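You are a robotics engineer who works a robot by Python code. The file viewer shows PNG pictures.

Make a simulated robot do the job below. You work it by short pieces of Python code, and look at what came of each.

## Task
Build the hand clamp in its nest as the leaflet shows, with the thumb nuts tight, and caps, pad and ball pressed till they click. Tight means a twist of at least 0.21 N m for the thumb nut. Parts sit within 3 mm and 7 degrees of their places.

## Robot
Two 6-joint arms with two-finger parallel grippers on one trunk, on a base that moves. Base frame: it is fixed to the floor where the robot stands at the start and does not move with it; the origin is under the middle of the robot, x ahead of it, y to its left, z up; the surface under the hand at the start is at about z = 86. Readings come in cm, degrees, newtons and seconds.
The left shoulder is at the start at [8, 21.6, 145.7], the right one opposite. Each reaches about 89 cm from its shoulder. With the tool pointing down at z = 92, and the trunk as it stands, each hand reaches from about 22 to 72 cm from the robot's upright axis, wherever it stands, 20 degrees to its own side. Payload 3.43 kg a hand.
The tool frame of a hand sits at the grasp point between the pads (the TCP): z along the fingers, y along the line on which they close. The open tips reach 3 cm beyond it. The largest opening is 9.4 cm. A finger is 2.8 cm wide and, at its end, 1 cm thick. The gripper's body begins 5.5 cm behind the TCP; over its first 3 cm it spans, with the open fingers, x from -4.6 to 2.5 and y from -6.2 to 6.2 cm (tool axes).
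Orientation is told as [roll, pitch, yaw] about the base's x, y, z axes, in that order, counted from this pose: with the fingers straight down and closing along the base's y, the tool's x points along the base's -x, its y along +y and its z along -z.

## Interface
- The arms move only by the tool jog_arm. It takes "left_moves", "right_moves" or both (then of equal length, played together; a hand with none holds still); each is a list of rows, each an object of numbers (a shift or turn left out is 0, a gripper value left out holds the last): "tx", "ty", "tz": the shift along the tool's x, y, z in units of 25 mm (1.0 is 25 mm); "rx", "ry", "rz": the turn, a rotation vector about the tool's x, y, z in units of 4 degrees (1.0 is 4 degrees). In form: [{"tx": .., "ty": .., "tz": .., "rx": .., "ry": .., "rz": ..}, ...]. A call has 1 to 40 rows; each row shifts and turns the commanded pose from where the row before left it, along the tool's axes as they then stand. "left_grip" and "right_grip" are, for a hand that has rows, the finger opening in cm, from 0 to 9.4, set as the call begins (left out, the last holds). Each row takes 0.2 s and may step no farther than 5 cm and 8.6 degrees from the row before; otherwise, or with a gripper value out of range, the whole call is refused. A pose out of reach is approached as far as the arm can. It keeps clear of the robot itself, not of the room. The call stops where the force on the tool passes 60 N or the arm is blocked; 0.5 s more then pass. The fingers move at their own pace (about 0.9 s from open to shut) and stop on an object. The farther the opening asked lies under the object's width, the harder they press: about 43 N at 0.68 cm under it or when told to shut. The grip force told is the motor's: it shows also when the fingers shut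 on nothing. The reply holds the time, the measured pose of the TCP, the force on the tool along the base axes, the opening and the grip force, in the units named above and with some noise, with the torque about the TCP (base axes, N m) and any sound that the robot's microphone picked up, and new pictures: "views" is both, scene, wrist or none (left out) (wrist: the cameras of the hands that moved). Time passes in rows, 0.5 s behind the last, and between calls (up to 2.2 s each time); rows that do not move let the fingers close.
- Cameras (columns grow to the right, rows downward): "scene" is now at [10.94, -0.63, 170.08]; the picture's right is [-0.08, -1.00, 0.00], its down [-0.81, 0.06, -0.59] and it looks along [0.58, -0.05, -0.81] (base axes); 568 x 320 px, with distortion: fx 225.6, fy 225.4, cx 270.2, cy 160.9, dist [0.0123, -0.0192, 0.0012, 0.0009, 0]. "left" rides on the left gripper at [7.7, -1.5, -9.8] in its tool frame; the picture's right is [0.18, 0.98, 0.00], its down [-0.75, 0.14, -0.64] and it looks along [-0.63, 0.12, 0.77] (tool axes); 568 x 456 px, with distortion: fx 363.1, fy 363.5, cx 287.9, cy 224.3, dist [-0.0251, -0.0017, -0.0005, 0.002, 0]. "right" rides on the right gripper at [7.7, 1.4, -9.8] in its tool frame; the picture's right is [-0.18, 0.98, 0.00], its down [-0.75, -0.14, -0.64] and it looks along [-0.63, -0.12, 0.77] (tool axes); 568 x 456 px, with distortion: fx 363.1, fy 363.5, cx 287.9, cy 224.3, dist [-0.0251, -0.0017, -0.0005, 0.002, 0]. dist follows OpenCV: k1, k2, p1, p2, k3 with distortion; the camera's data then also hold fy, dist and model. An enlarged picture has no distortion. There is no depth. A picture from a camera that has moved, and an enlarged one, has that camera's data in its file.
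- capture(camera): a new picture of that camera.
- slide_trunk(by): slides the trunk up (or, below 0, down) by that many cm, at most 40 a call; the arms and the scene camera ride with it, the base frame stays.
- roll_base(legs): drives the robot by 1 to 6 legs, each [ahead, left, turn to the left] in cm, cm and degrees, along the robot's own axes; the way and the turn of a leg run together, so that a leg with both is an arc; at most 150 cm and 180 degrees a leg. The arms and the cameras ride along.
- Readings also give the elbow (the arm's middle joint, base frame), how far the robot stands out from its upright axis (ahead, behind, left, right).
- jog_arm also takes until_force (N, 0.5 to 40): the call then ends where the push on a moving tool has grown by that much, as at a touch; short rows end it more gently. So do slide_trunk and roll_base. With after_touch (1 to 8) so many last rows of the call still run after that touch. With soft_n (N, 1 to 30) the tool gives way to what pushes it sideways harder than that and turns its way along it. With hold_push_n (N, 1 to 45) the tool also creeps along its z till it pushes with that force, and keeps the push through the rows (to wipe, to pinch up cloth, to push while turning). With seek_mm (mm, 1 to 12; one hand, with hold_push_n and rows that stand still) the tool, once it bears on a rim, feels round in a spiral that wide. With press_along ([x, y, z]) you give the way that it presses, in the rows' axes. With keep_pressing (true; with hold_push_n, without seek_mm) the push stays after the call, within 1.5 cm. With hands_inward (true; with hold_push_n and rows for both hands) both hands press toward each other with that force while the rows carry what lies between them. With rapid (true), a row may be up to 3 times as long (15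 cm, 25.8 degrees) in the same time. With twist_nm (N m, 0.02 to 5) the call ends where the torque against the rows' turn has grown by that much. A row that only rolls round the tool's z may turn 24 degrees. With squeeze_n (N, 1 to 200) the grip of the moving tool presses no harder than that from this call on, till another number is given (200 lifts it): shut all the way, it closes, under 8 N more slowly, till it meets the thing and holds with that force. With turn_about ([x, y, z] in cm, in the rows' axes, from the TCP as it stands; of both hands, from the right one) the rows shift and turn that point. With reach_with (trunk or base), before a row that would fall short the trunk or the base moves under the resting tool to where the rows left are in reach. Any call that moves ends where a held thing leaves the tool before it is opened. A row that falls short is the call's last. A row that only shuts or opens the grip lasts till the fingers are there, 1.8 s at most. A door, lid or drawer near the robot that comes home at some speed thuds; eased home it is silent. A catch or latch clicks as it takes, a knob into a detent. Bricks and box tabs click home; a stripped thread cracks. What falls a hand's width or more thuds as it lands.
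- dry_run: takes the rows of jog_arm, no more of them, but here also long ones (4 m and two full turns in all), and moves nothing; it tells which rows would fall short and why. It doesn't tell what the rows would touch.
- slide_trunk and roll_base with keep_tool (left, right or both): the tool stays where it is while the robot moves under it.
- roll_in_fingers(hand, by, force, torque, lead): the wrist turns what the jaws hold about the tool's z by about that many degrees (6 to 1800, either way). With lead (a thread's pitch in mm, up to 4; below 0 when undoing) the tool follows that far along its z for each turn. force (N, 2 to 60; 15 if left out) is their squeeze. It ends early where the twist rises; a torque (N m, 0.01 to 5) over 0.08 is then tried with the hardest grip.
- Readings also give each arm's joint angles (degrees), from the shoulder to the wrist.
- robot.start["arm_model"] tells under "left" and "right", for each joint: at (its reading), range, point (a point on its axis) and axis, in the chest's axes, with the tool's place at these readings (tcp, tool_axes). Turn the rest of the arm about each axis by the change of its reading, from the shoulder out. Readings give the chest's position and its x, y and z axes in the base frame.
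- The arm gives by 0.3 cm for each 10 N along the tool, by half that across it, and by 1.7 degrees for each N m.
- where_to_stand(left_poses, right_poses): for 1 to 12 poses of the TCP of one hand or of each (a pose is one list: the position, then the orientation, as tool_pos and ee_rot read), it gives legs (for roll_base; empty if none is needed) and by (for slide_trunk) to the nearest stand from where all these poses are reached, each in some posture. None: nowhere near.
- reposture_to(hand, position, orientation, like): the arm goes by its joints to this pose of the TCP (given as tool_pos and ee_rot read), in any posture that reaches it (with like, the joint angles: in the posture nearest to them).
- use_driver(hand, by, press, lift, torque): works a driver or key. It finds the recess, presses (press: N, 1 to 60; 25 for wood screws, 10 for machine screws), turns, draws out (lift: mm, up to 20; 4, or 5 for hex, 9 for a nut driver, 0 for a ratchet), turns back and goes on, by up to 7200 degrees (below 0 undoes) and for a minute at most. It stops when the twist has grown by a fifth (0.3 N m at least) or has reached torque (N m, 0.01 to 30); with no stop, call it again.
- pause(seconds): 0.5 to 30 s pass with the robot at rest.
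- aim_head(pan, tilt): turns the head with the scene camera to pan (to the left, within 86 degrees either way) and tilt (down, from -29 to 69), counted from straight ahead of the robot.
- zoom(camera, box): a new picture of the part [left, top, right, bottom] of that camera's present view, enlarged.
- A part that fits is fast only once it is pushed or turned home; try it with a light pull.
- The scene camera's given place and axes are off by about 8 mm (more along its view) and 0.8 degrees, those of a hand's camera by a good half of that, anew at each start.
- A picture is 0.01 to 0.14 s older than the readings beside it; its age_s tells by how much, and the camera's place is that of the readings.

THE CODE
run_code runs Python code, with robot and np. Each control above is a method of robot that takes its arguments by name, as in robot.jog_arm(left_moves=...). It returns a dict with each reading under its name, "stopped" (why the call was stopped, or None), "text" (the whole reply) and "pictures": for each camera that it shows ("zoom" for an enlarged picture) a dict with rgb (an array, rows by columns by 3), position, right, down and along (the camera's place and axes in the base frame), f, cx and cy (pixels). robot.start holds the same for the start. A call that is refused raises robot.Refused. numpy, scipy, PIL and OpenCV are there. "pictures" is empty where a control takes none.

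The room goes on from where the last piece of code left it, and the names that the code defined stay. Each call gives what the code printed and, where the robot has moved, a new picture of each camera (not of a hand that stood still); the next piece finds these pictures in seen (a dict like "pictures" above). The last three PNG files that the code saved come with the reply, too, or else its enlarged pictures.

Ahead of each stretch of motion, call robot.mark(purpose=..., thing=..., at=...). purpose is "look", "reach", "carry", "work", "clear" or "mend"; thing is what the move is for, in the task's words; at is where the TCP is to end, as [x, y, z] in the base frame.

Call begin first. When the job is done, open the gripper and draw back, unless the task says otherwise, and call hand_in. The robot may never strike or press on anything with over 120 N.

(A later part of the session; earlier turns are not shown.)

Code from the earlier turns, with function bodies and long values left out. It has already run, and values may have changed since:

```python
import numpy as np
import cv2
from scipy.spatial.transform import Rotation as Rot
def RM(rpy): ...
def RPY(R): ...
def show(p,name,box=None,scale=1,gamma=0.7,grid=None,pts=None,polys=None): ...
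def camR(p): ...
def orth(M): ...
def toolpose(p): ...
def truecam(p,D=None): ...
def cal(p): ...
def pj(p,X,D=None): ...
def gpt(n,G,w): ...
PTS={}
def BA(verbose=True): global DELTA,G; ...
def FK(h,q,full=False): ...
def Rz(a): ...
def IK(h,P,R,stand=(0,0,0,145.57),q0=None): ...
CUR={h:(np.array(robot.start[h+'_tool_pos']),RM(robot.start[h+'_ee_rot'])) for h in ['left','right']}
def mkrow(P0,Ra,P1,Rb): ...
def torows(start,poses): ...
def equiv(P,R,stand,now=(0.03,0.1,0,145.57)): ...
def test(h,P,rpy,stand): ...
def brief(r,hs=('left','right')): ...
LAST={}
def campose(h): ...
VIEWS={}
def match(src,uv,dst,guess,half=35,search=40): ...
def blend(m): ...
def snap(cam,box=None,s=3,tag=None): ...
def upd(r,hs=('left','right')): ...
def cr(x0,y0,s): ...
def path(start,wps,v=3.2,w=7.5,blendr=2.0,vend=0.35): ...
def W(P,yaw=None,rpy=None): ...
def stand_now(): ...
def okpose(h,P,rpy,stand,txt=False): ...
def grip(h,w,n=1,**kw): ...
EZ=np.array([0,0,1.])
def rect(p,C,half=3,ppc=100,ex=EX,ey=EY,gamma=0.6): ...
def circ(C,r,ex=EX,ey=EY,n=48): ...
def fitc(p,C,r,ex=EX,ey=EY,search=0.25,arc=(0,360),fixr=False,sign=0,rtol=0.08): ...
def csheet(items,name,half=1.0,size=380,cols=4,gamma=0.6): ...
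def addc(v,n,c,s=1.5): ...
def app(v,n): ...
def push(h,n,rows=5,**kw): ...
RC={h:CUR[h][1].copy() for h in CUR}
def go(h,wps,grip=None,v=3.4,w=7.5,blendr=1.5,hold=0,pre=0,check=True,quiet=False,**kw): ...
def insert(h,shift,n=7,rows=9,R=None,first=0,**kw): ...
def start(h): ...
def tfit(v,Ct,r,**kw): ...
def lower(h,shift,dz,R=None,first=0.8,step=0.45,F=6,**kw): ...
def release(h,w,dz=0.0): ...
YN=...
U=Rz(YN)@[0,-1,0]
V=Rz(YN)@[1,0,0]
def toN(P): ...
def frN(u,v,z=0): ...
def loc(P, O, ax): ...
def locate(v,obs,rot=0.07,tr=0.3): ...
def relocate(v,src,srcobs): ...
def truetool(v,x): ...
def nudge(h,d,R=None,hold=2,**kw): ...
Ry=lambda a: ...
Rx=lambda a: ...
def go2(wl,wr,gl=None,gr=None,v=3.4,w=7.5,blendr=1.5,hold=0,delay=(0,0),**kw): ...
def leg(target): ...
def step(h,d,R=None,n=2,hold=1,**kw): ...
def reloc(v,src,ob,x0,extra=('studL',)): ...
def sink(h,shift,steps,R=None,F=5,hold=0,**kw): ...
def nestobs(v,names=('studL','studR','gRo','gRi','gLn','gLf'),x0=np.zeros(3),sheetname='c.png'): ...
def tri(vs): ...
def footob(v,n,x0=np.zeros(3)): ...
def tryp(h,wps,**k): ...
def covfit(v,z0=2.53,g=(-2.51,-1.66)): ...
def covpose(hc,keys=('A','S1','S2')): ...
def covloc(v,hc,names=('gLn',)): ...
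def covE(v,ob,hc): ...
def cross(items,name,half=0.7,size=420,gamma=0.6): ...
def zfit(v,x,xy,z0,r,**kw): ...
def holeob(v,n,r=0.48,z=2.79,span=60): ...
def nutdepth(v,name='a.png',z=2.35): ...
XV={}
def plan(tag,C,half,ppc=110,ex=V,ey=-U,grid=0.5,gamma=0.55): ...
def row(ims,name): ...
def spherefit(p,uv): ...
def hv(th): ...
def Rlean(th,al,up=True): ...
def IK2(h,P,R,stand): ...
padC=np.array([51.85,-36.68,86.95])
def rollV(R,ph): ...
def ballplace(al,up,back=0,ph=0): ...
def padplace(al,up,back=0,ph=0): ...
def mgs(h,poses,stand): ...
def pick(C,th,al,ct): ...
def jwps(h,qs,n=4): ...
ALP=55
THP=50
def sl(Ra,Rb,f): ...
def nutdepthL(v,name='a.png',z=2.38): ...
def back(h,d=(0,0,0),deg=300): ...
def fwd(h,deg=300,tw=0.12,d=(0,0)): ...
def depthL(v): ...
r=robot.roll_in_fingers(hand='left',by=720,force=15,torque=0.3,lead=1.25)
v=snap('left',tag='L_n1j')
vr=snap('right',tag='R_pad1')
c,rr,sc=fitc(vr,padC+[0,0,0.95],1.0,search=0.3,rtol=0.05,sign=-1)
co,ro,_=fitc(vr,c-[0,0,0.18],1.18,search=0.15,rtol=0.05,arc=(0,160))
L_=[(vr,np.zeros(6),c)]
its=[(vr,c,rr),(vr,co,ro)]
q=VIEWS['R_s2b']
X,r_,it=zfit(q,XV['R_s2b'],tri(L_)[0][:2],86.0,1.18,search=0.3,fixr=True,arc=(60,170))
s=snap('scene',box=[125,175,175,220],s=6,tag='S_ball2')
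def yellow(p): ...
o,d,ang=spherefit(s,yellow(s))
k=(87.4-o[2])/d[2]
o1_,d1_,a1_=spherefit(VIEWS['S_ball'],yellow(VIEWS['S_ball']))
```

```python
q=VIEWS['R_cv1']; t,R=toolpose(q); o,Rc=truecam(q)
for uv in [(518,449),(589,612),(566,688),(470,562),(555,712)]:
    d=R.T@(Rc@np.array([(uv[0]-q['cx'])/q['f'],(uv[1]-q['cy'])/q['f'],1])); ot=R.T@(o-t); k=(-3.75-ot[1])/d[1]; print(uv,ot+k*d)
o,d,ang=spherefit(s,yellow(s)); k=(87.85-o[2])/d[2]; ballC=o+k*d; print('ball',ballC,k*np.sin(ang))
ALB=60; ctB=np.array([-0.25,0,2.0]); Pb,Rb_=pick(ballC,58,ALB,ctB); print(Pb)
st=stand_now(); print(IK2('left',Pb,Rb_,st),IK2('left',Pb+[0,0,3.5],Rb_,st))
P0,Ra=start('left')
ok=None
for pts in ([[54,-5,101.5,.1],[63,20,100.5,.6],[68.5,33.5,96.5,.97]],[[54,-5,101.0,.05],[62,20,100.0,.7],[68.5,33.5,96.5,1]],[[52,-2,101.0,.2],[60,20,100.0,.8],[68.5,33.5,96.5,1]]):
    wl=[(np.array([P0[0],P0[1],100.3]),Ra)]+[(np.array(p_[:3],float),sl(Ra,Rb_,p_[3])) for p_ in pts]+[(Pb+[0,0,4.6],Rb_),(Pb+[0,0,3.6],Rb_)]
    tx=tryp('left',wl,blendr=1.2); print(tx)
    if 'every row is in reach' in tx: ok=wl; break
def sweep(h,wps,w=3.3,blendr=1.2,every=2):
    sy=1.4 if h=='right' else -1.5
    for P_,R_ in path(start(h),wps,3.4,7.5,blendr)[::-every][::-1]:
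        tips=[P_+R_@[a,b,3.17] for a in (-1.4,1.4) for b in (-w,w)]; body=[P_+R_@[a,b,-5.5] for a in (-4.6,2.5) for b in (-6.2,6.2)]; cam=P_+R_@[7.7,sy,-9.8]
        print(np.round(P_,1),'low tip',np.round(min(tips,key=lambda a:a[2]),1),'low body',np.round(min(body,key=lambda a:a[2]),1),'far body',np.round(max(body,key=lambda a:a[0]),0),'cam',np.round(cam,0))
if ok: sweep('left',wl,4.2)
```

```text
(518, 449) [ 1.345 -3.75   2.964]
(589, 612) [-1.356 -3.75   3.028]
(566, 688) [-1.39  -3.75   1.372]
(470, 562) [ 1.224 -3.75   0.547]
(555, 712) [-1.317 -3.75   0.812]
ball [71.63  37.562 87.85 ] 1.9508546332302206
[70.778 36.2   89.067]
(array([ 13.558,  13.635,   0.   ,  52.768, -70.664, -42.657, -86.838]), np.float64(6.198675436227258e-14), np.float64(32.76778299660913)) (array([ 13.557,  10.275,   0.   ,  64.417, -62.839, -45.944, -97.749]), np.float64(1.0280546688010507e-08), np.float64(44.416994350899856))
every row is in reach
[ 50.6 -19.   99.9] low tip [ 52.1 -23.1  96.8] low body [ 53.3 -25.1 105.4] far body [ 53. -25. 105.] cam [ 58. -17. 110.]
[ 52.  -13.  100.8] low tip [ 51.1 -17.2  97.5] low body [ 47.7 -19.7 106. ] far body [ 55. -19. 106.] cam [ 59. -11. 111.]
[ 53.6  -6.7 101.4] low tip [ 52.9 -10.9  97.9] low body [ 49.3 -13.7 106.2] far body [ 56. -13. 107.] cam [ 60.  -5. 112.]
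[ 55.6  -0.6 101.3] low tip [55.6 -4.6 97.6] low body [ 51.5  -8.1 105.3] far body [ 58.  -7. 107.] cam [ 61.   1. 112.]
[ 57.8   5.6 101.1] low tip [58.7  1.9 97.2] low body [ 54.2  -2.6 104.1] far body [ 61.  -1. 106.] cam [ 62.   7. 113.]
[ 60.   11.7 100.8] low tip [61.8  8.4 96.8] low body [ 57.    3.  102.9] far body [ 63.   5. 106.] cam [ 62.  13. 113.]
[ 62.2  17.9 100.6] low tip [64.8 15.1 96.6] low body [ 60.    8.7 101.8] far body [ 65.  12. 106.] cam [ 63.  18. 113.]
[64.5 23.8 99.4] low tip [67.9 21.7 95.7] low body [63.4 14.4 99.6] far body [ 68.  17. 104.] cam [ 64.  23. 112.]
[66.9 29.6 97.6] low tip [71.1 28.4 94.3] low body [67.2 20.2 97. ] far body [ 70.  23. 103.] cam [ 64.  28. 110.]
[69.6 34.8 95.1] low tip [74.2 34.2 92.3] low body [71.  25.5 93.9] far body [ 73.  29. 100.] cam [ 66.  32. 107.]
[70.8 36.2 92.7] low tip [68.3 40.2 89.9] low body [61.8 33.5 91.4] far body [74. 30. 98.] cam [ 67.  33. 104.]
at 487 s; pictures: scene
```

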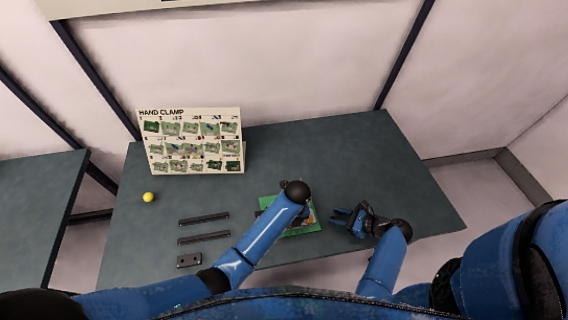

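```python
padT=np.array([51.85,-36.60,88.0]); ctT=np.array([-0.128,0,1.81]); Rp_=Rlean(THP,ALP,True); Pg=padT-Rp_@ctT; print(Pg,CUR['right'][0])
robot.mark(purpose="reach",thing="ball and pad",at=[float(a) for a in Pb])
r=go2(wl,[(Pg+[0,0,0.9],Rp_)],gl=5.4,blendr=1.2,hold=2,delay=(0,14))
vr=snap('right',tag='R_pad2'); t,R=toolpose(vr)
c,rr,sc=fitc(vr,padT,0.95,search=0.35,rtol=0.04,sign=-1); print('pad',c,rr,R.T@(c-t),'shift',c-t-R@ctT,RPY(R))
show(vr,'a.png',scale=0.7,polys=[pj(vr,circ(c,rr))])
vl=snap('left',tag='L_b0'); o,d,ang=spherefit(vl,yellow(vl)); t,R=toolpose(vl)
for rb in (1.9,1.95,2.0): C=o+d*rb/np.sin(ang); print(rb,C,R.T@(C-t))
show(vl,'b.png',scale=0.7,polys=[yellow(vl)])
```

```text
[ 50.944 -37.68   89.143] [ 50.829 -37.606  92.08 ]
t=491.7 stopped=None
 left: pos [70.65, 36.22, 92.71] rot [-0.4, 60.3, -122.6] F [0.1, -0.3, -0.6] T [0.0, -0.02, -0.04] w 5.4 gf 0.1 q [13.5, 10.0, 0.0, 64.9, -63.0, -45.8, -98.0]
 right: pos [51.0, -37.67, 90.07] rot [0.0, 54.9, -129.8] F [0.3, 0.5, 0.7] T [0.0, 0.0, -0.05] w 3.99 gf 0.0 q [43.5, -6.2, 0.0, 81.8, 54.3, -87.2, 74.4]
 base [13.28, -6.69, -3.0] chest [13.09, -7.14, 149.74]
 left joints allow a turn about the tool's z of: [70.0, -270.0] | right joints allow a turn about the tool's z of: [90.0, -240.0]
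 off [-0.093  0.023  0.038] [-0.038 -0.013 -0.01 ] 24 rows
pad [ 51.954 -36.646  88.   ] 0.9416731029568979 [-0.811  0.135  2.377] shift [ 0.147 -0.032 -0.885] [  -0.064   54.808 -129.921]
1.9 [71.416 37.379 88.517] [-2.961  0.014  3.262]
1.95 [71.529 37.505 88.108] [-3.234  0.044  3.609]
2.0 [71.641 37.631 87.7  ] [-3.506  0.073  3.956]
at 492 s; pictures: scene, right, left, a.png, b.png
```

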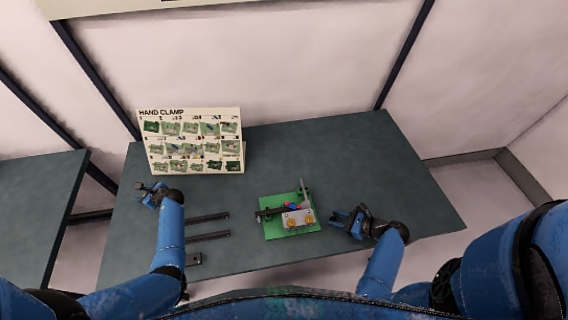

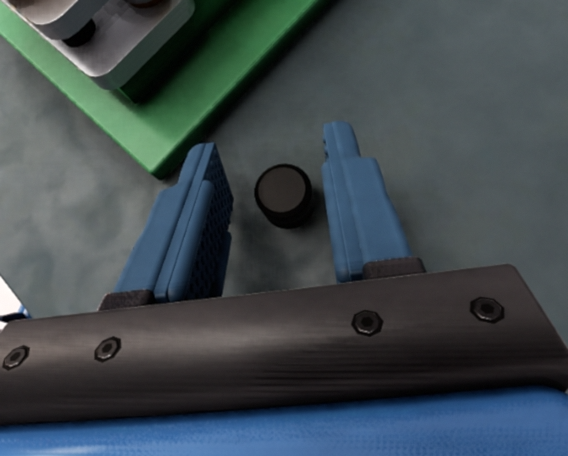

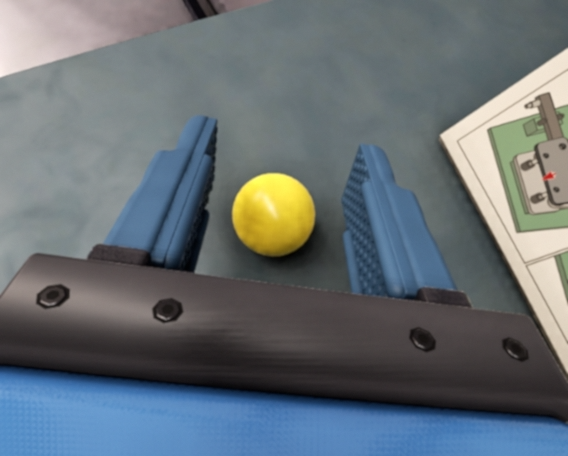

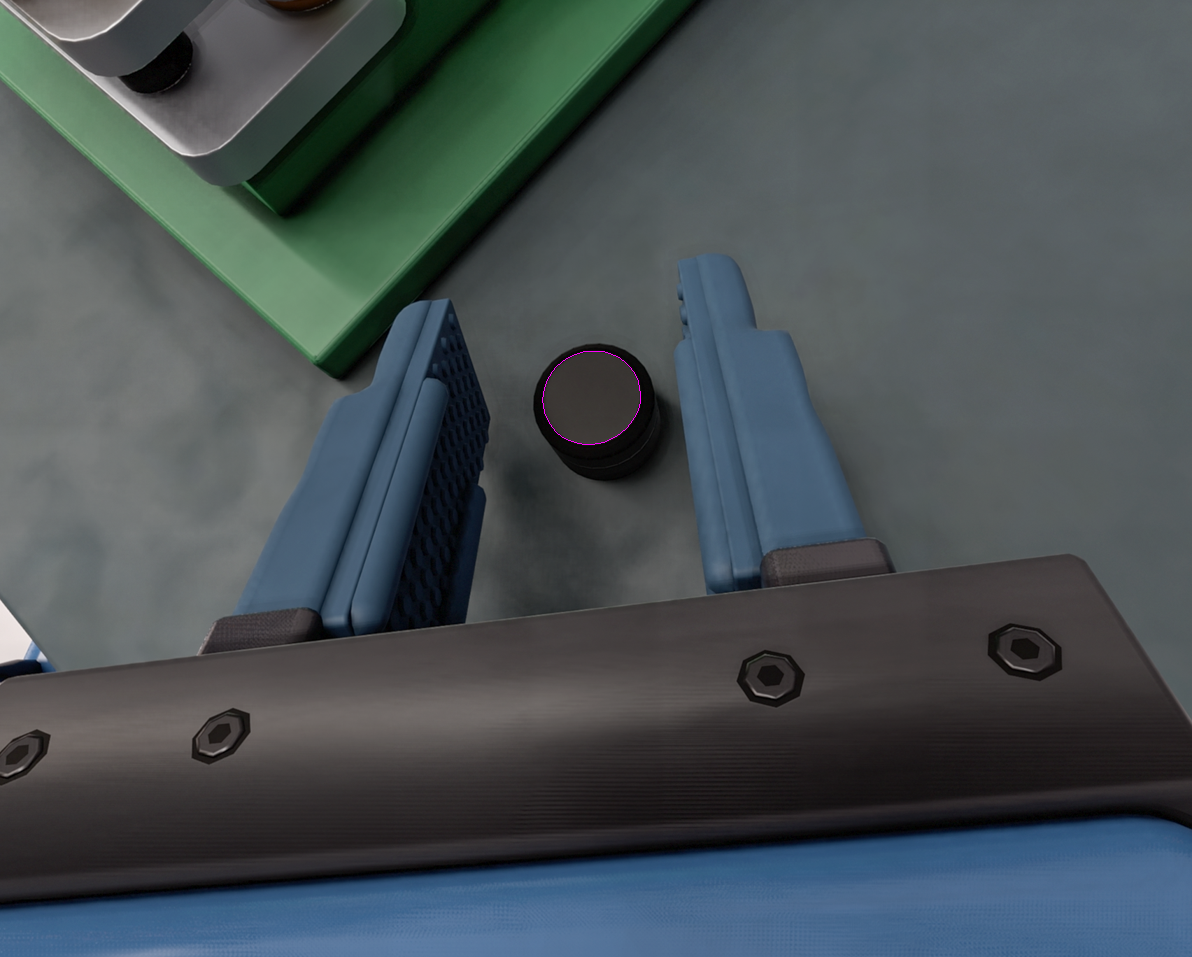

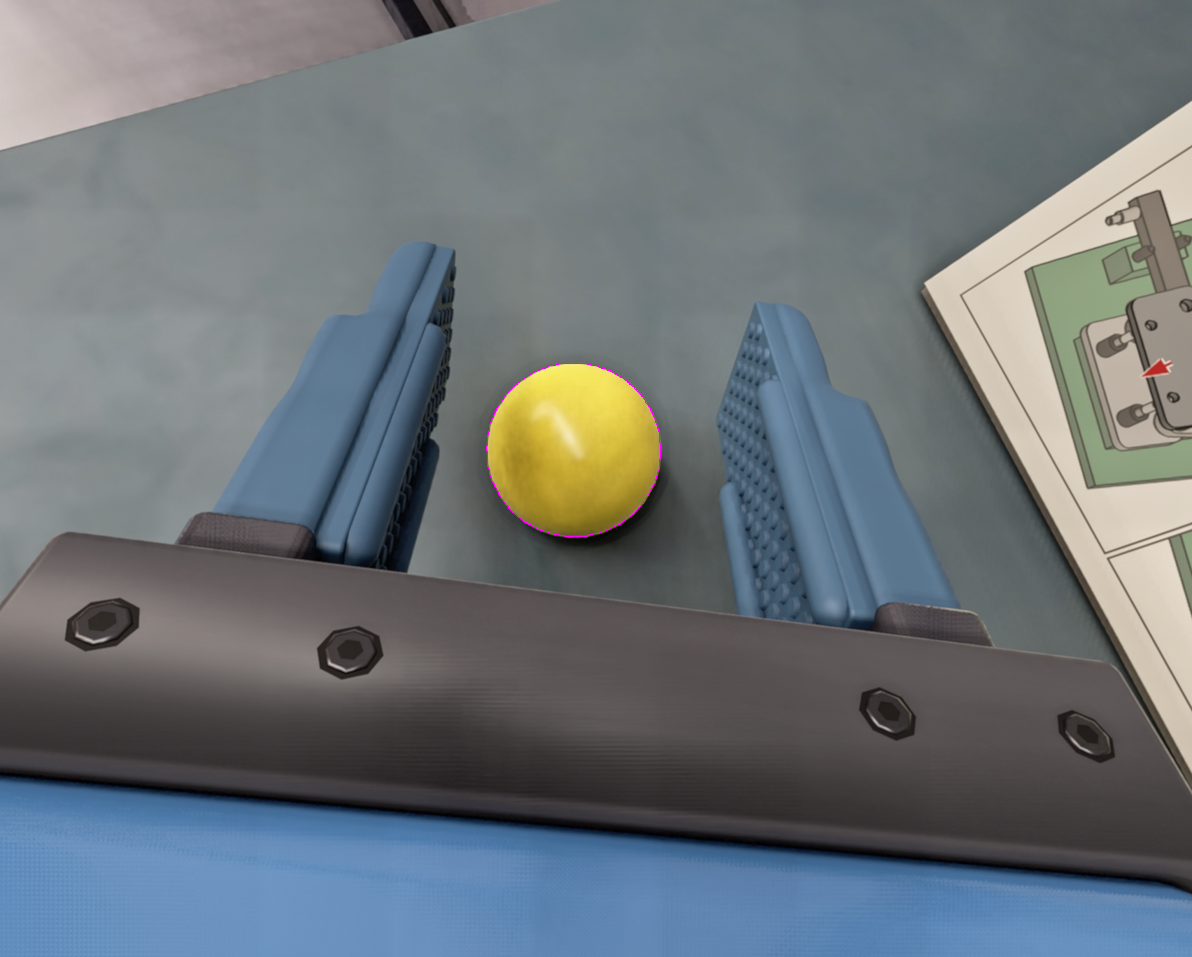

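```python
robot.mark(purpose="reach",thing="pad",at=[float(a) for a in Pg])
r=sink('right',[0.12,-0.03],[0.35,0.3,0.22],F=4,hold=1)
vr=snap('right',tag='R_pad3'); t,R=toolpose(vr)
c,rr,sc=fitc(vr,c,0.95,search=0.3,rtol=0.03,sign=-1); ct=R.T@(c-t); print('pad',c,rr,ct,'shift',c-t-R@ctT,RPY(R))
if abs(ct[1])<0.15 and np.linalg.norm(ct-ctT)<0.28 and not r['stopped']:
    r=grip('right',0,squeeze_n=200)
    vr=snap('right',tag='R_pad4'); t,R=toolpose(vr)
    c,rr,sc=fitc(vr,c,0.95,search=0.25,rtol=0.03,sign=-1); ct=R.T@(c-t); print('pad',c,rr,ct,'axis in tool',R.T@-EZ)
show(vr,'a.png',box=[550,300,1150,800],scale=2,gamma=0.45,polys=[pj(vr,circ(c,rr)),pj(vr,circ(c-[0,0,1.97],1.19))])
```

```text
t=492.8 stopped=None
 right: pos [51.2, -37.59, 89.21] rot [0.0, 54.9, -129.8] F [-0.4, 0.0, -0.1] T [-0.01, 0.03, 0.02] w 3.99 gf 0.0 q [43.1, -5.5, 0.0, 79.5, 54.5, -86.0, 73.3]
 base [13.28, -6.69, -3.0] chest [13.12, -7.12, 149.74]
 right joints allow a turn about the tool's z of: [90.0, -240.0]
 now [ 51.115 -37.612  89.182] moved [ 0.209  0.081 -0.851]
pad [ 51.89  -36.651  88.   ] 0.937262381162772 [-0.254 -0.018  1.69 ] shift [-0.123 -0.12  -0.034] [  -0.129   54.81  -129.901]
t=493.5 stopped=None
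 right: pos [51.22, -37.6, 89.18] rot [0.0, 54.9, -129.8] F [0.1, -0.9, 0.3] T [-0.03, 0.0, 0.0] w 2.23 gf 42.9 q [43.1, -5.5, 0.0, 79.4, 54.5, -85.9, 73.2]
 base [13.28, -6.69, -3.0] chest [13.12, -7.12, 149.74]
 right joints allow a turn about the tool's z of: [90.0, -240.0]
pad [ 51.951 -36.643  88.   ] 0.9401117925141438 [-0.207  0.003  1.703] axis in tool [-0.817  0.001  0.576]
at 494 s; pictures: scene, right, a.png
```

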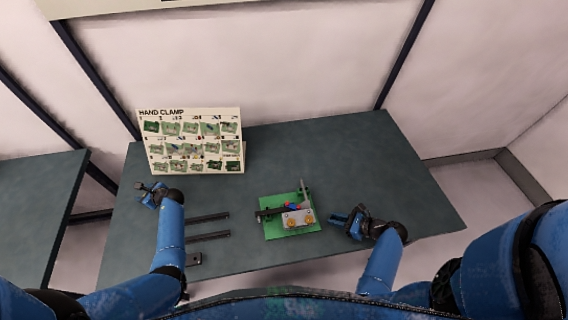

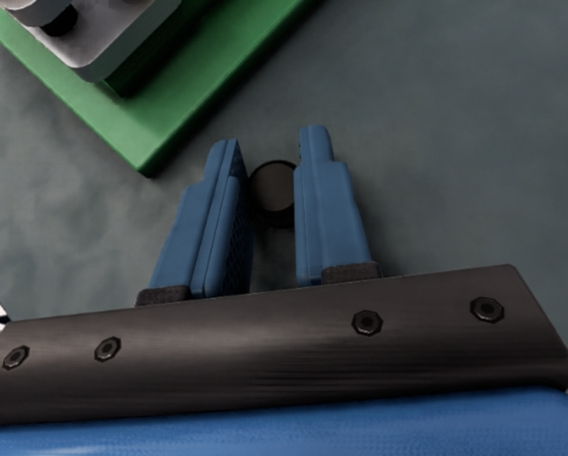

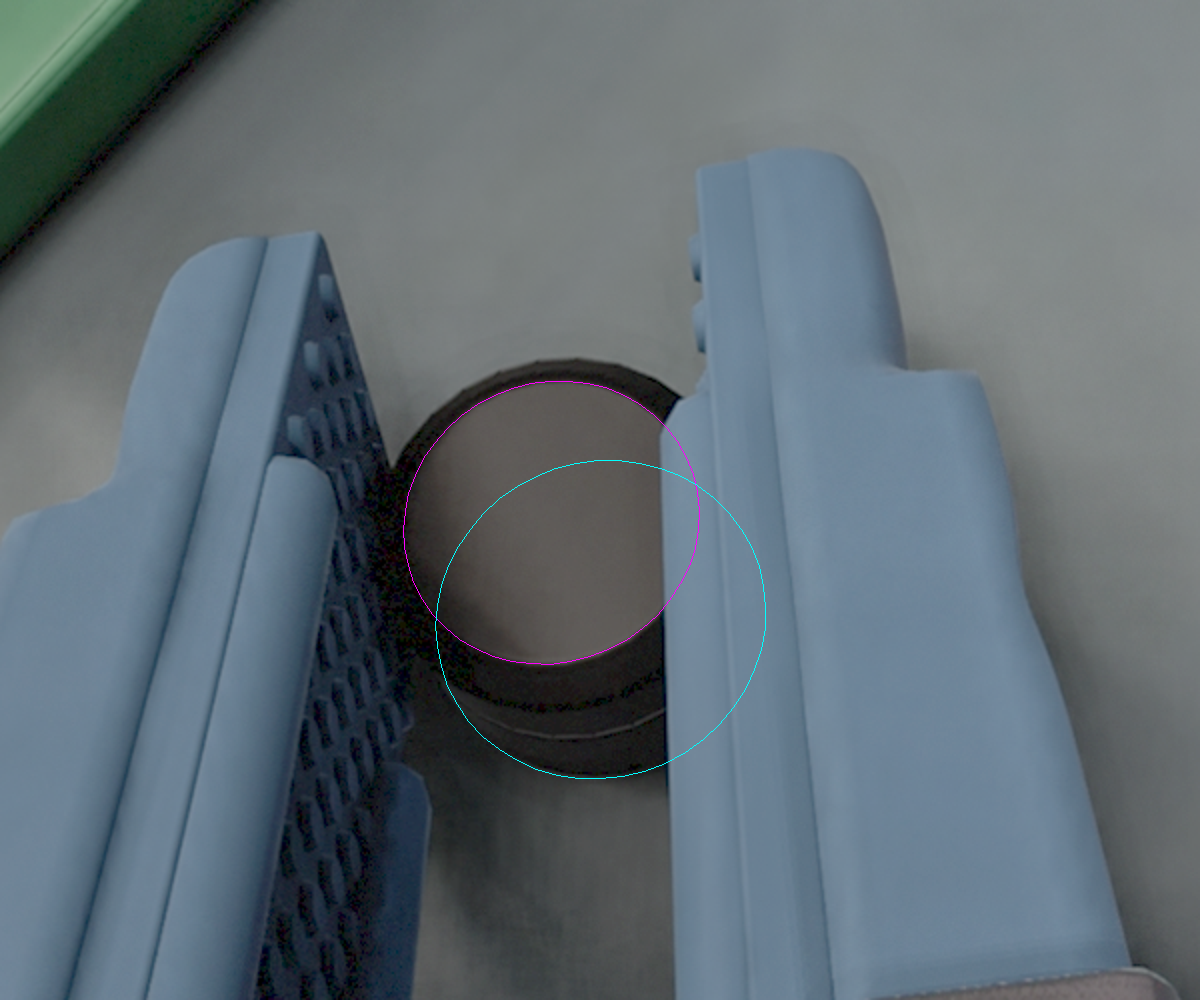

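```python
padTop=ct.copy(); padAx=R.T@-EZ; padM=padTop+1.98*padAx; print(padM,padAx)
for tag,nm in [('L_n1d',('studR','gLn')),('L_n1f',('studR','gLn')),('L_n1g',('studR','gLn'))]:
    q=VIEWS[tag]; XV[tag]=locate(q,nestobs(q,names=nm))[0]; print(tag,XV[tag])
L_=[];its=[]
for tag in ('L_n1d','L_n1f','R_s1','R_s1d'):
    q=VIEWS[tag]; x=XV[tag]; cq,rq,_=fitc(q,frN(-10.36,0.7,0.9)-x[:3],0.56,ex=EZ,ey=-U,search=0.25,rtol=0.03); L_.append((q,x,cq)); its.append((q,cq,rq,EZ,-U)); print(tag,toN(cq+x[:3]),rq)
csheet(its,'b.png',size=350)
row([plan(t_,frN(-10.36,0.7,0.9),(2.5,1.5),ppc=120) for t_ in ('L_n1d','L_n1f','L_n1g','R_cv5')],'a.png')
SP=frN(-10.36,-0.35,0.9)
Rq=Rlean(YN,90-np.degrees(np.arctan2(-padAx[0],padAx[2])),False); print(Rq@padAx,V)
Pq=SP-1.2*V-Rq@padM; print(Pq,IK2('right',Pq,Rq,stand_now()))
P0,Ra=start('right'); print(np.degrees(np.linalg.norm(Rot.from_matrix(Ra.T@Rq).as_rotvec())))
ok=None
for pts in ([[50.5,-36,100.0,.1],[47,-23,101.5,.55],[47,-10.5,99.5,.97]],[[51,-36,100.0,.1],[50,-23,101.5,.55],[47.5,-10.5,99.5,.97]],[[52,-36,100.0,.15],[53,-23,101.5,.65],[48,-10.5,99.5,1]]):
    wr=[(P0+[0,0,4],Ra)]+[(np.array(p_[:3],float),sl(Ra,Rq,p_[3])) for p_ in pts]+[(Pq-1.5*V+[0,0,0.6],Rq),(Pq,Rq)]
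    tx=tryp('right',wr,blendr=1.2); print(tx)
    if 'every row is in reach' in tx: ok=wr; break
if ok: sweep('right',wr,2.4)
```

```text
[-1.825  0.006  2.845] [-0.817  0.001  0.576]
L_n1d [-0.002 -0.016  0.038  0.007 -0.005 -0.014]
L_n1f [-0.137 -0.066  0.042  0.016 -0.009 -0.026]
L_n1g [ 0.045 -0.069 -0.046  0.122  0.01   0.285]
L_n1d [-10.463   0.7     0.719] 0.5770556132363764
L_n1f [-10.504   0.7     0.711] 0.5838979370362558
R_s1 [-10.405   0.7     0.794] 0.5900913822140992
R_s1d [-10.409   0.7     0.794] 0.584398730491867
[0.999 0.047 0.   ] [0.999 0.046 0.   ]
[48.751 -7.861 92.279] (array([-53.652, -13.472,   0.   , 101.8  , -27.951, -65.777,  54.39 ]), np.float64(7.043897178803726e-14), np.float64(45.20034140536987))
146.98504287713564
every row is in reach
[ 51.1 -37.6  90.3] low tip [ 54.1 -37.8  87.3] low body [ 51.3 -47.1  89.7] far body [ 54. -44.  96.] cam [ 50. -41. 102.]
[ 50.9 -36.9  96. ] low tip [ 50.1 -34.3  92.9] low body [ 41.7 -39.2  95.3] far body [ 54. -43. 102.] cam [ 49. -40. 108.]
[ 50.2 -34.9 100.1] low tip [ 49.3 -32.9  96.5] low body [ 41.6 -38.7  99.1] far body [ 54. -39. 107.] cam [ 48. -36. 112.]
[ 49.4 -31.9 100.5] low tip [ 48.6 -30.8  96.5] low body [ 41.7 -37.4  99.6] far body [ 53. -40. 104.] cam [ 46. -31. 113.]
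[ 48.6 -29.  100.8] low tip [ 48.  -28.7  96.6] low body [ 42.1 -35.9 100.4] far body [ 53. -36. 106.] cam [ 44. -27. 112.]
[ 47.8 -26.1 101.1] low tip [ 47.6 -26.6  97. ] low body [ 42.6 -34.  101.5] far body [ 53. -31. 108.] cam [ 42. -23. 112.]
[ 47.1 -23.2 101.5] low tip [ 47.3 -24.4  97.4] low body [ 43.2 -31.7 102.8] far body [ 52. -26. 109.] cam [ 40. -20. 111.]
[ 47.  -20.2 101. ] low tip [ 45.9 -20.   97. ] low body [ 39.4 -24.  102.8] far body [ 52. -21. 109.] cam [ 38. -16. 109.]
[ 47.  -17.2 100.6] low tip [ 46.3 -17.9  96.5] low body [ 40.1 -22.  102.4] far body [ 51. -15. 109.] cam [ 37. -14. 108.]
[ 47.  -14.1 100.1] low tip [ 46.8 -15.6  96.1] low body [ 40.8 -19.8 102.3] far body [ 50. -10. 108.] cam [ 36. -11. 106.]
[ 47.  -11.1  99.6] low tip [ 47.4 -13.2  96. ] low body [ 41.6 -17.4 102.3] far body [ 48.  -6. 107.] cam [ 35. -10. 104.]
[47.2 -8.6 94.5] low tip [ 47.9 -10.9  91.1] low body [ 42.2 -15.   97.5] far body [ 48. -15. 102.] cam [35. -8. 98.]
[48.8 -7.9 92.3] low tip [ 49.5 -10.2  88.9] low body [ 43.8 -14.3  95.3] far body [ 50. -14.  99.] cam [37. -7. 96.]
at 494 s; pictures: scene, c.png, b.png, a.png
```

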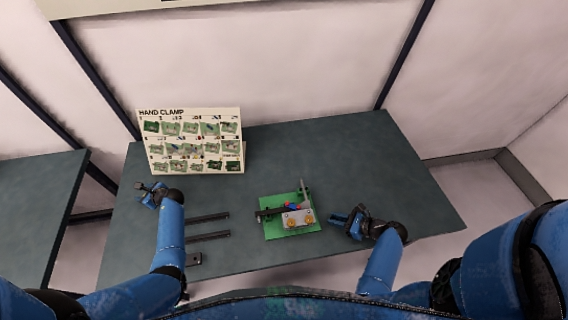

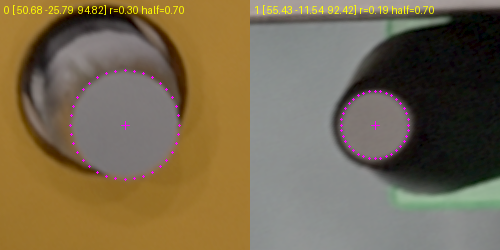

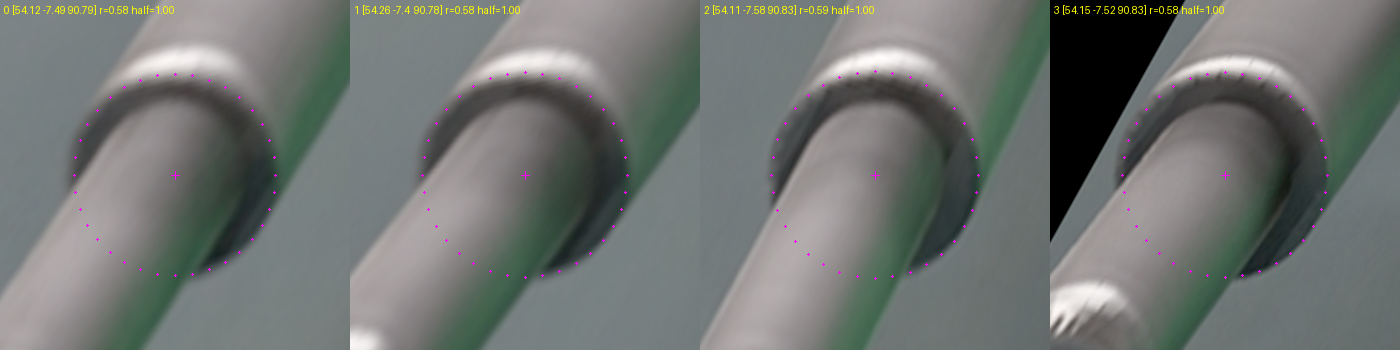

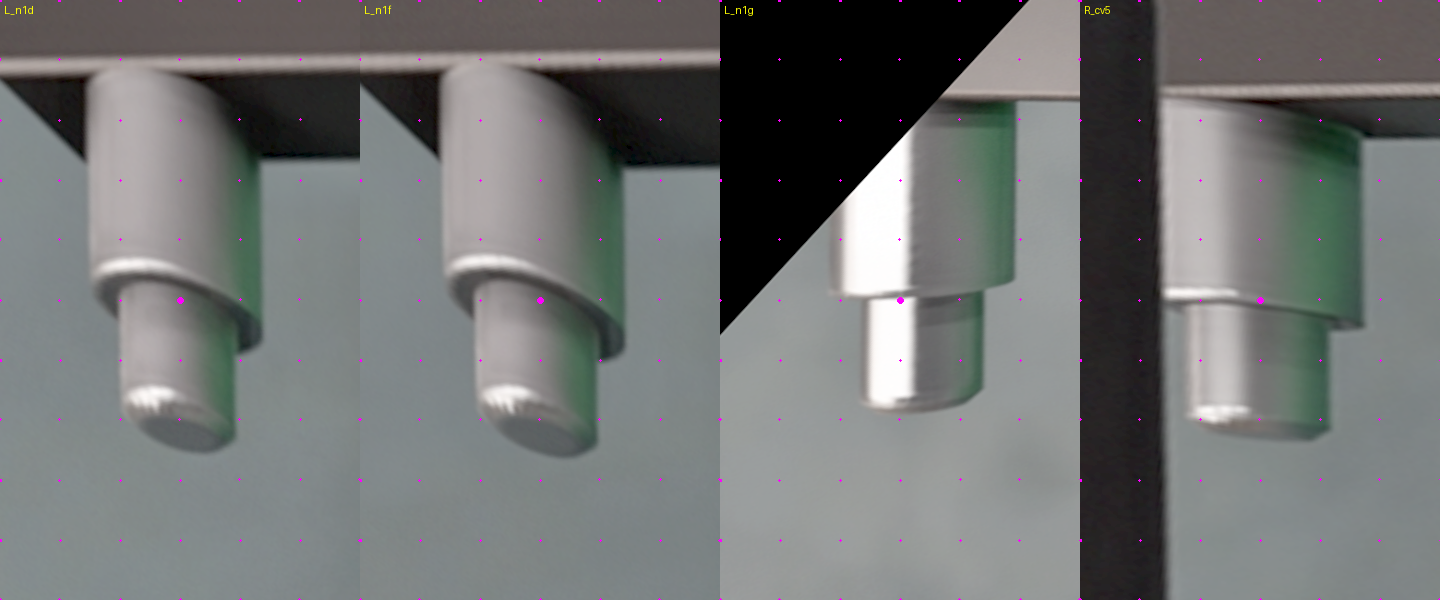

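```python
SP=frN(-10.38,-0.35,0.88); Pq=SP-3.8*V-Rq@padM
wr=[(P0+[0,0,4],Ra)]+[(np.array(p_[:3],float),sl(Ra,Rq,p_[3])) for p_ in [[50.5,-36,100.0,.1],[47,-23,101.5,.55],[46,-10.0,99.0,.97]]]+[(Pq-0.6*V+[0,0,1.5],Rq),(Pq,Rq)]
robot.mark(purpose="carry",thing="pad",at=[float(a) for a in Pq+3.8*V])
r=go('right',wr,blendr=1.2,hold=2)
vr=snap('right',tag='R_pad5'); t,R=toolpose(vr)
show(vr,'a.png',gamma=0.55,polys=[pj(vr,circ(t+R@padTop,0.95,EZ,U)),pj(vr,circ(t+R@padM,1.19,EZ,U)),pj(vr,circ(SP,0.3,EZ,U)),pj(vr,circ(SP+1.05*V,0.57,EZ,U))],pts=[pj(vr,PTS[n]) for n in ('studL','gLn','gLf','nestNL','nestFL')])
```

```text
t=499.0 stopped=None
 right: pos [46.12, -8.16, 92.29] rot [0.2, -35.0, 2.8] F [-0.9, -1.0, 0.5] T [0.01, -0.01, -0.01] w 2.24 gf 43.3 q [-57.6, -16.5, 0.0, 104.3, -29.1, -67.0, 58.2]
 base [13.28, -6.69, -3.0] chest [13.11, -7.12, 149.74]
 right joints allow a turn about the tool's z of: [110.0, -230.0]
 off [-0.113 -0.238 -0.012] [0.232 0.231 0.223] 27 rows
at 499 s; pictures: scene, right, a.png
```

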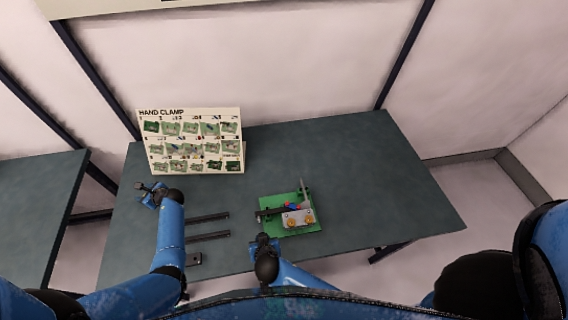

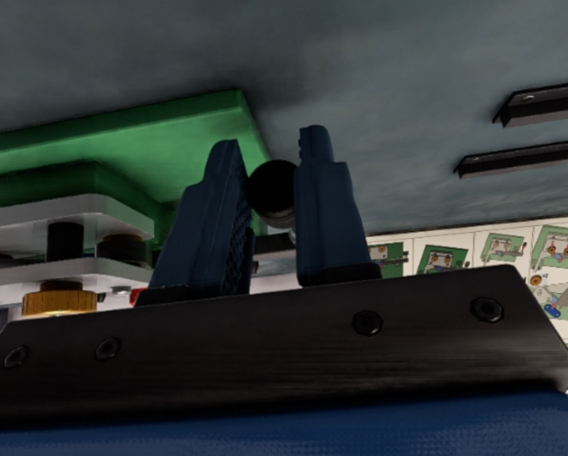

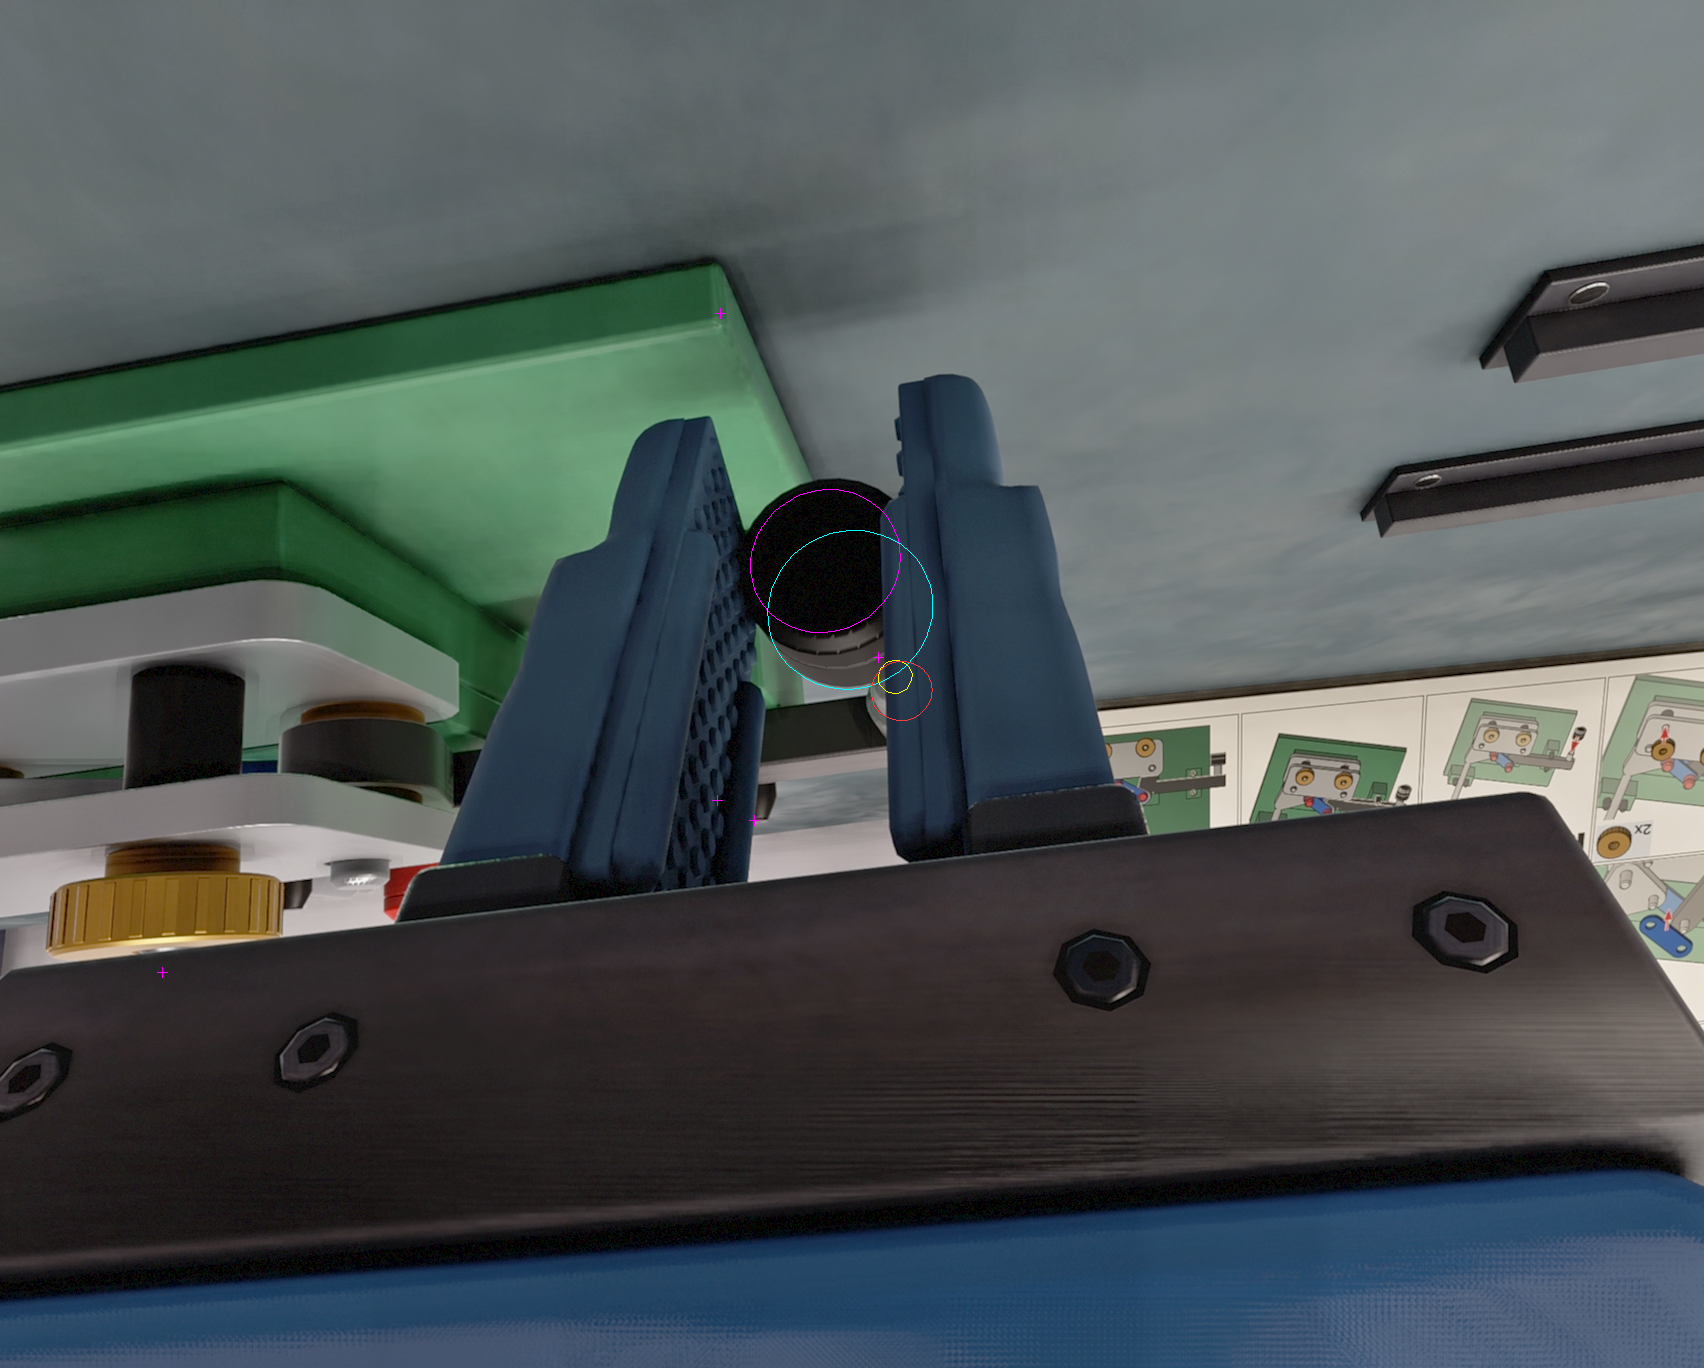

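```python
def avg(cam,box,s=6,n=4,tag=None):
    vs=[snap(cam,box=box,s=s,tag='tmp') for i in range(n)]; q=dict(vs[0]); q['rgb']=np.mean([a['rgb'].astype(float) for a in vs],0).astype(np.uint8); VIEWS[tag]=q; return q
z=avg('right',[230,200,324,276],tag='R_pad5z')
bar=lambda z_,v_=2.35:pj(z,np.array([frN(u,v_,z_) for u in (-7,-11.5)]))
show(z,'a.png',scale=2.5,gamma=0.45,polys=[bar(1.5),bar(0.3),pj(z,circ(SP+1.05*V,0.58,EZ,U)),pj(z,circ(SP+2.7*V,0.6,EZ,U))])
s=avg('scene',[235,190,295,250],tag='S_pad')
t,R=toolpose(vr)
show(s,'b.png',scale=3.5,gamma=0.5,polys=[pj(s,np.array([SP-5*V,SP+2.7*V])),pj(s,circ(t+R@padM,1.19,EZ,U))])
```

```text
at 499 s; pictures: a.png, b.png
```

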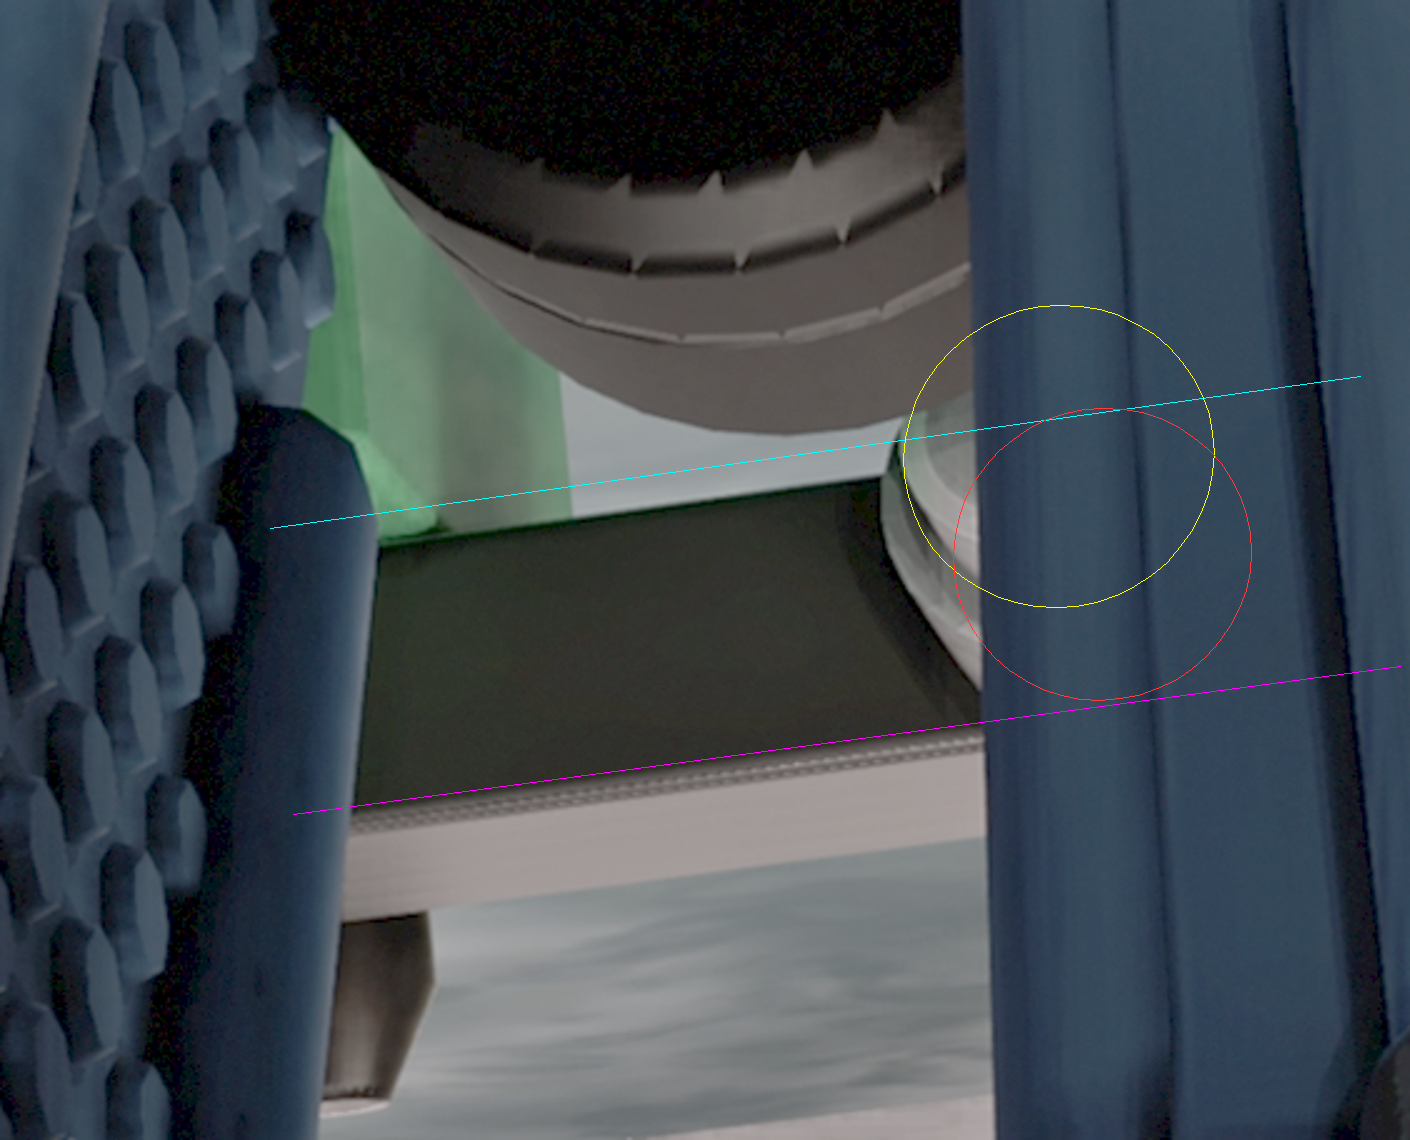

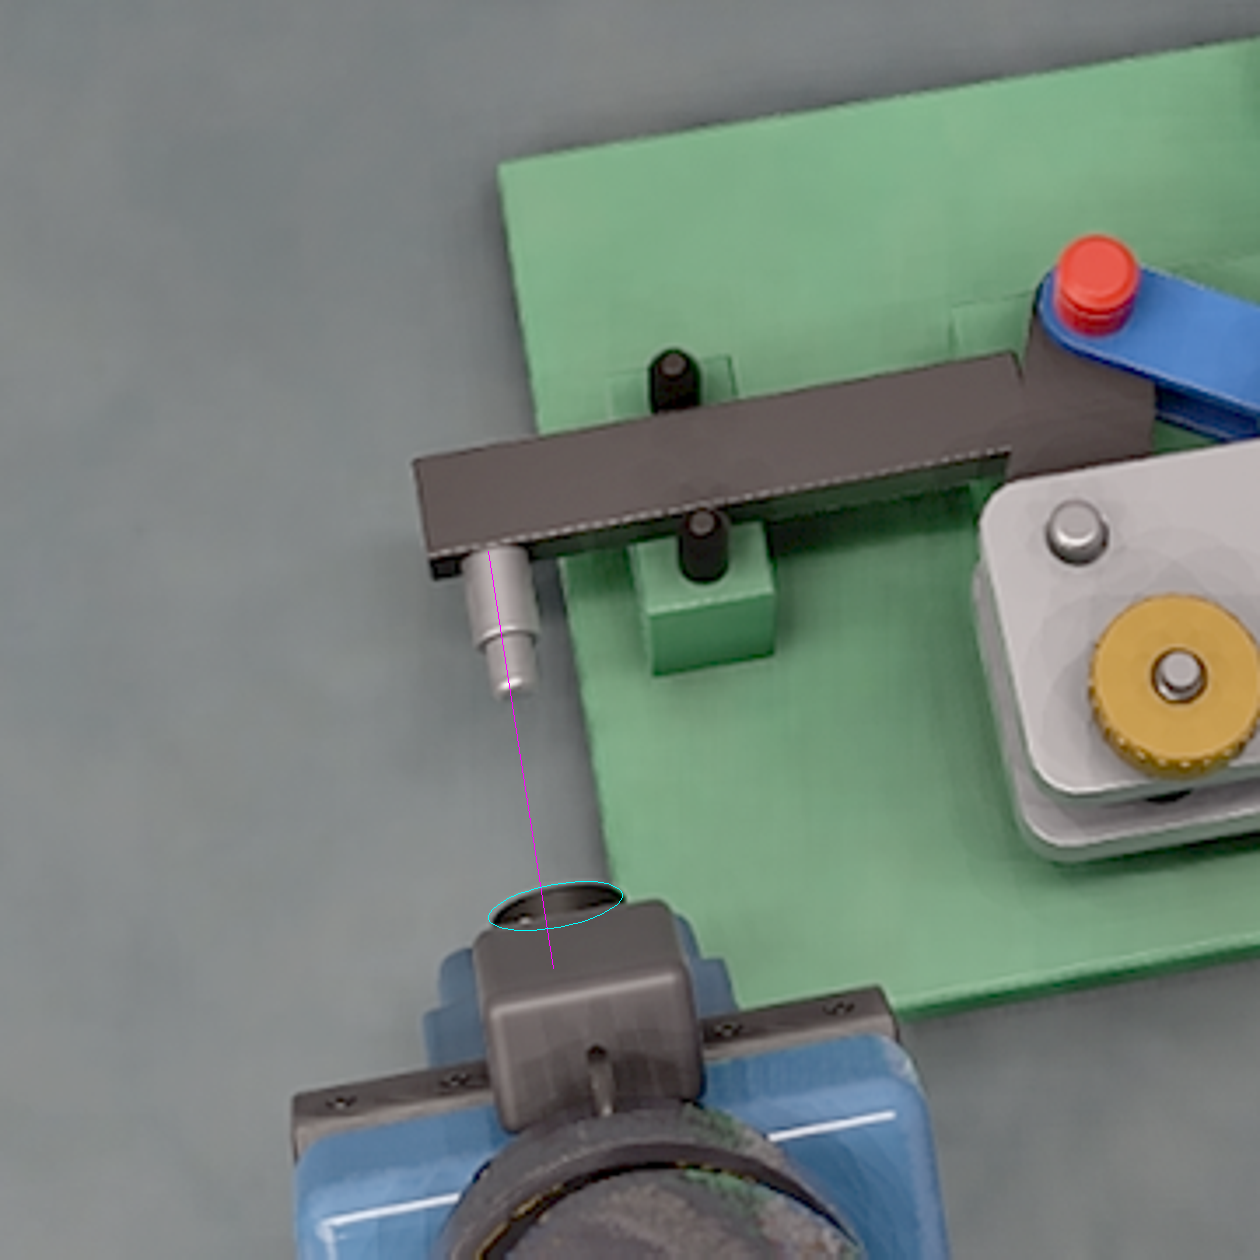

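```python
t,R=toolpose(z); SP2=frN(-10.30,-0.35,1.02); M=t+R@padM; print(toN(M)); d=SP2-0.55*V-M; print(d)
off=np.array([-0.113,-0.238,-0.012]); 
dd=d.copy(); dd[1]-=0.05
r=step('right',dd,R=Rq,n=3,hold=1)
vr=snap('right',tag='R_pad6'); t,R=toolpose(vr); print(toN(t+R@padM),R@padAx)
z=avg('right',[230,200,324,276],tag='R_pad6z')
bar=lambda z_,v_=2.35:pj(z,np.array([frN(u,v_,z_) for u in (-7,-11.5)]))
show(z,'a.png',scale=2.5,gamma=0.45,polys=[bar(1.575),bar(0.455),pj(z,circ(SP2+1.05*V,0.59,EZ,U)),pj(z,circ(SP2+2.7*V,0.6,EZ,U)),pj(z,circ(t+R@padM,1.19,EZ,U))])
s=avg('scene',[235,190,295,250],tag='S_pad2')
show(s,'b.png',box=[90,130,230,270],scale=7,gamma=0.5,polys=[pj(s,np.array([SP2-3*V,SP2+2.7*V])),pj(s,circ(t+R@padM,1.19,EZ,U))])
show(vr,'c.png',scale=0.7,gamma=0.55)
```

```text
[-10.165  -4.278   0.856]
[3.369 0.291 0.164]
t=500.1 stopped=None
 right: pos [49.48, -7.85, 92.49] rot [0.0, -35.4, 2.4] F [-1.0, -0.4, 0.5] T [0.0, 0.03, -0.01] w 2.24 gf 43.4 q [-52.6, -12.8, 0.0, 101.4, -27.8, -65.4, 53.6]
 base [13.28, -6.69, -3.0] chest [13.12, -7.11, 149.74]
 right joints allow a turn about the tool's z of: [120.0, -220.0]
 moved [3.4   0.332 0.213]
[-10.315  -0.858   1.09 ] [0.999 0.044 0.003]
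at 500 s; pictures: scene, right, a.png, b.png, c.png
```

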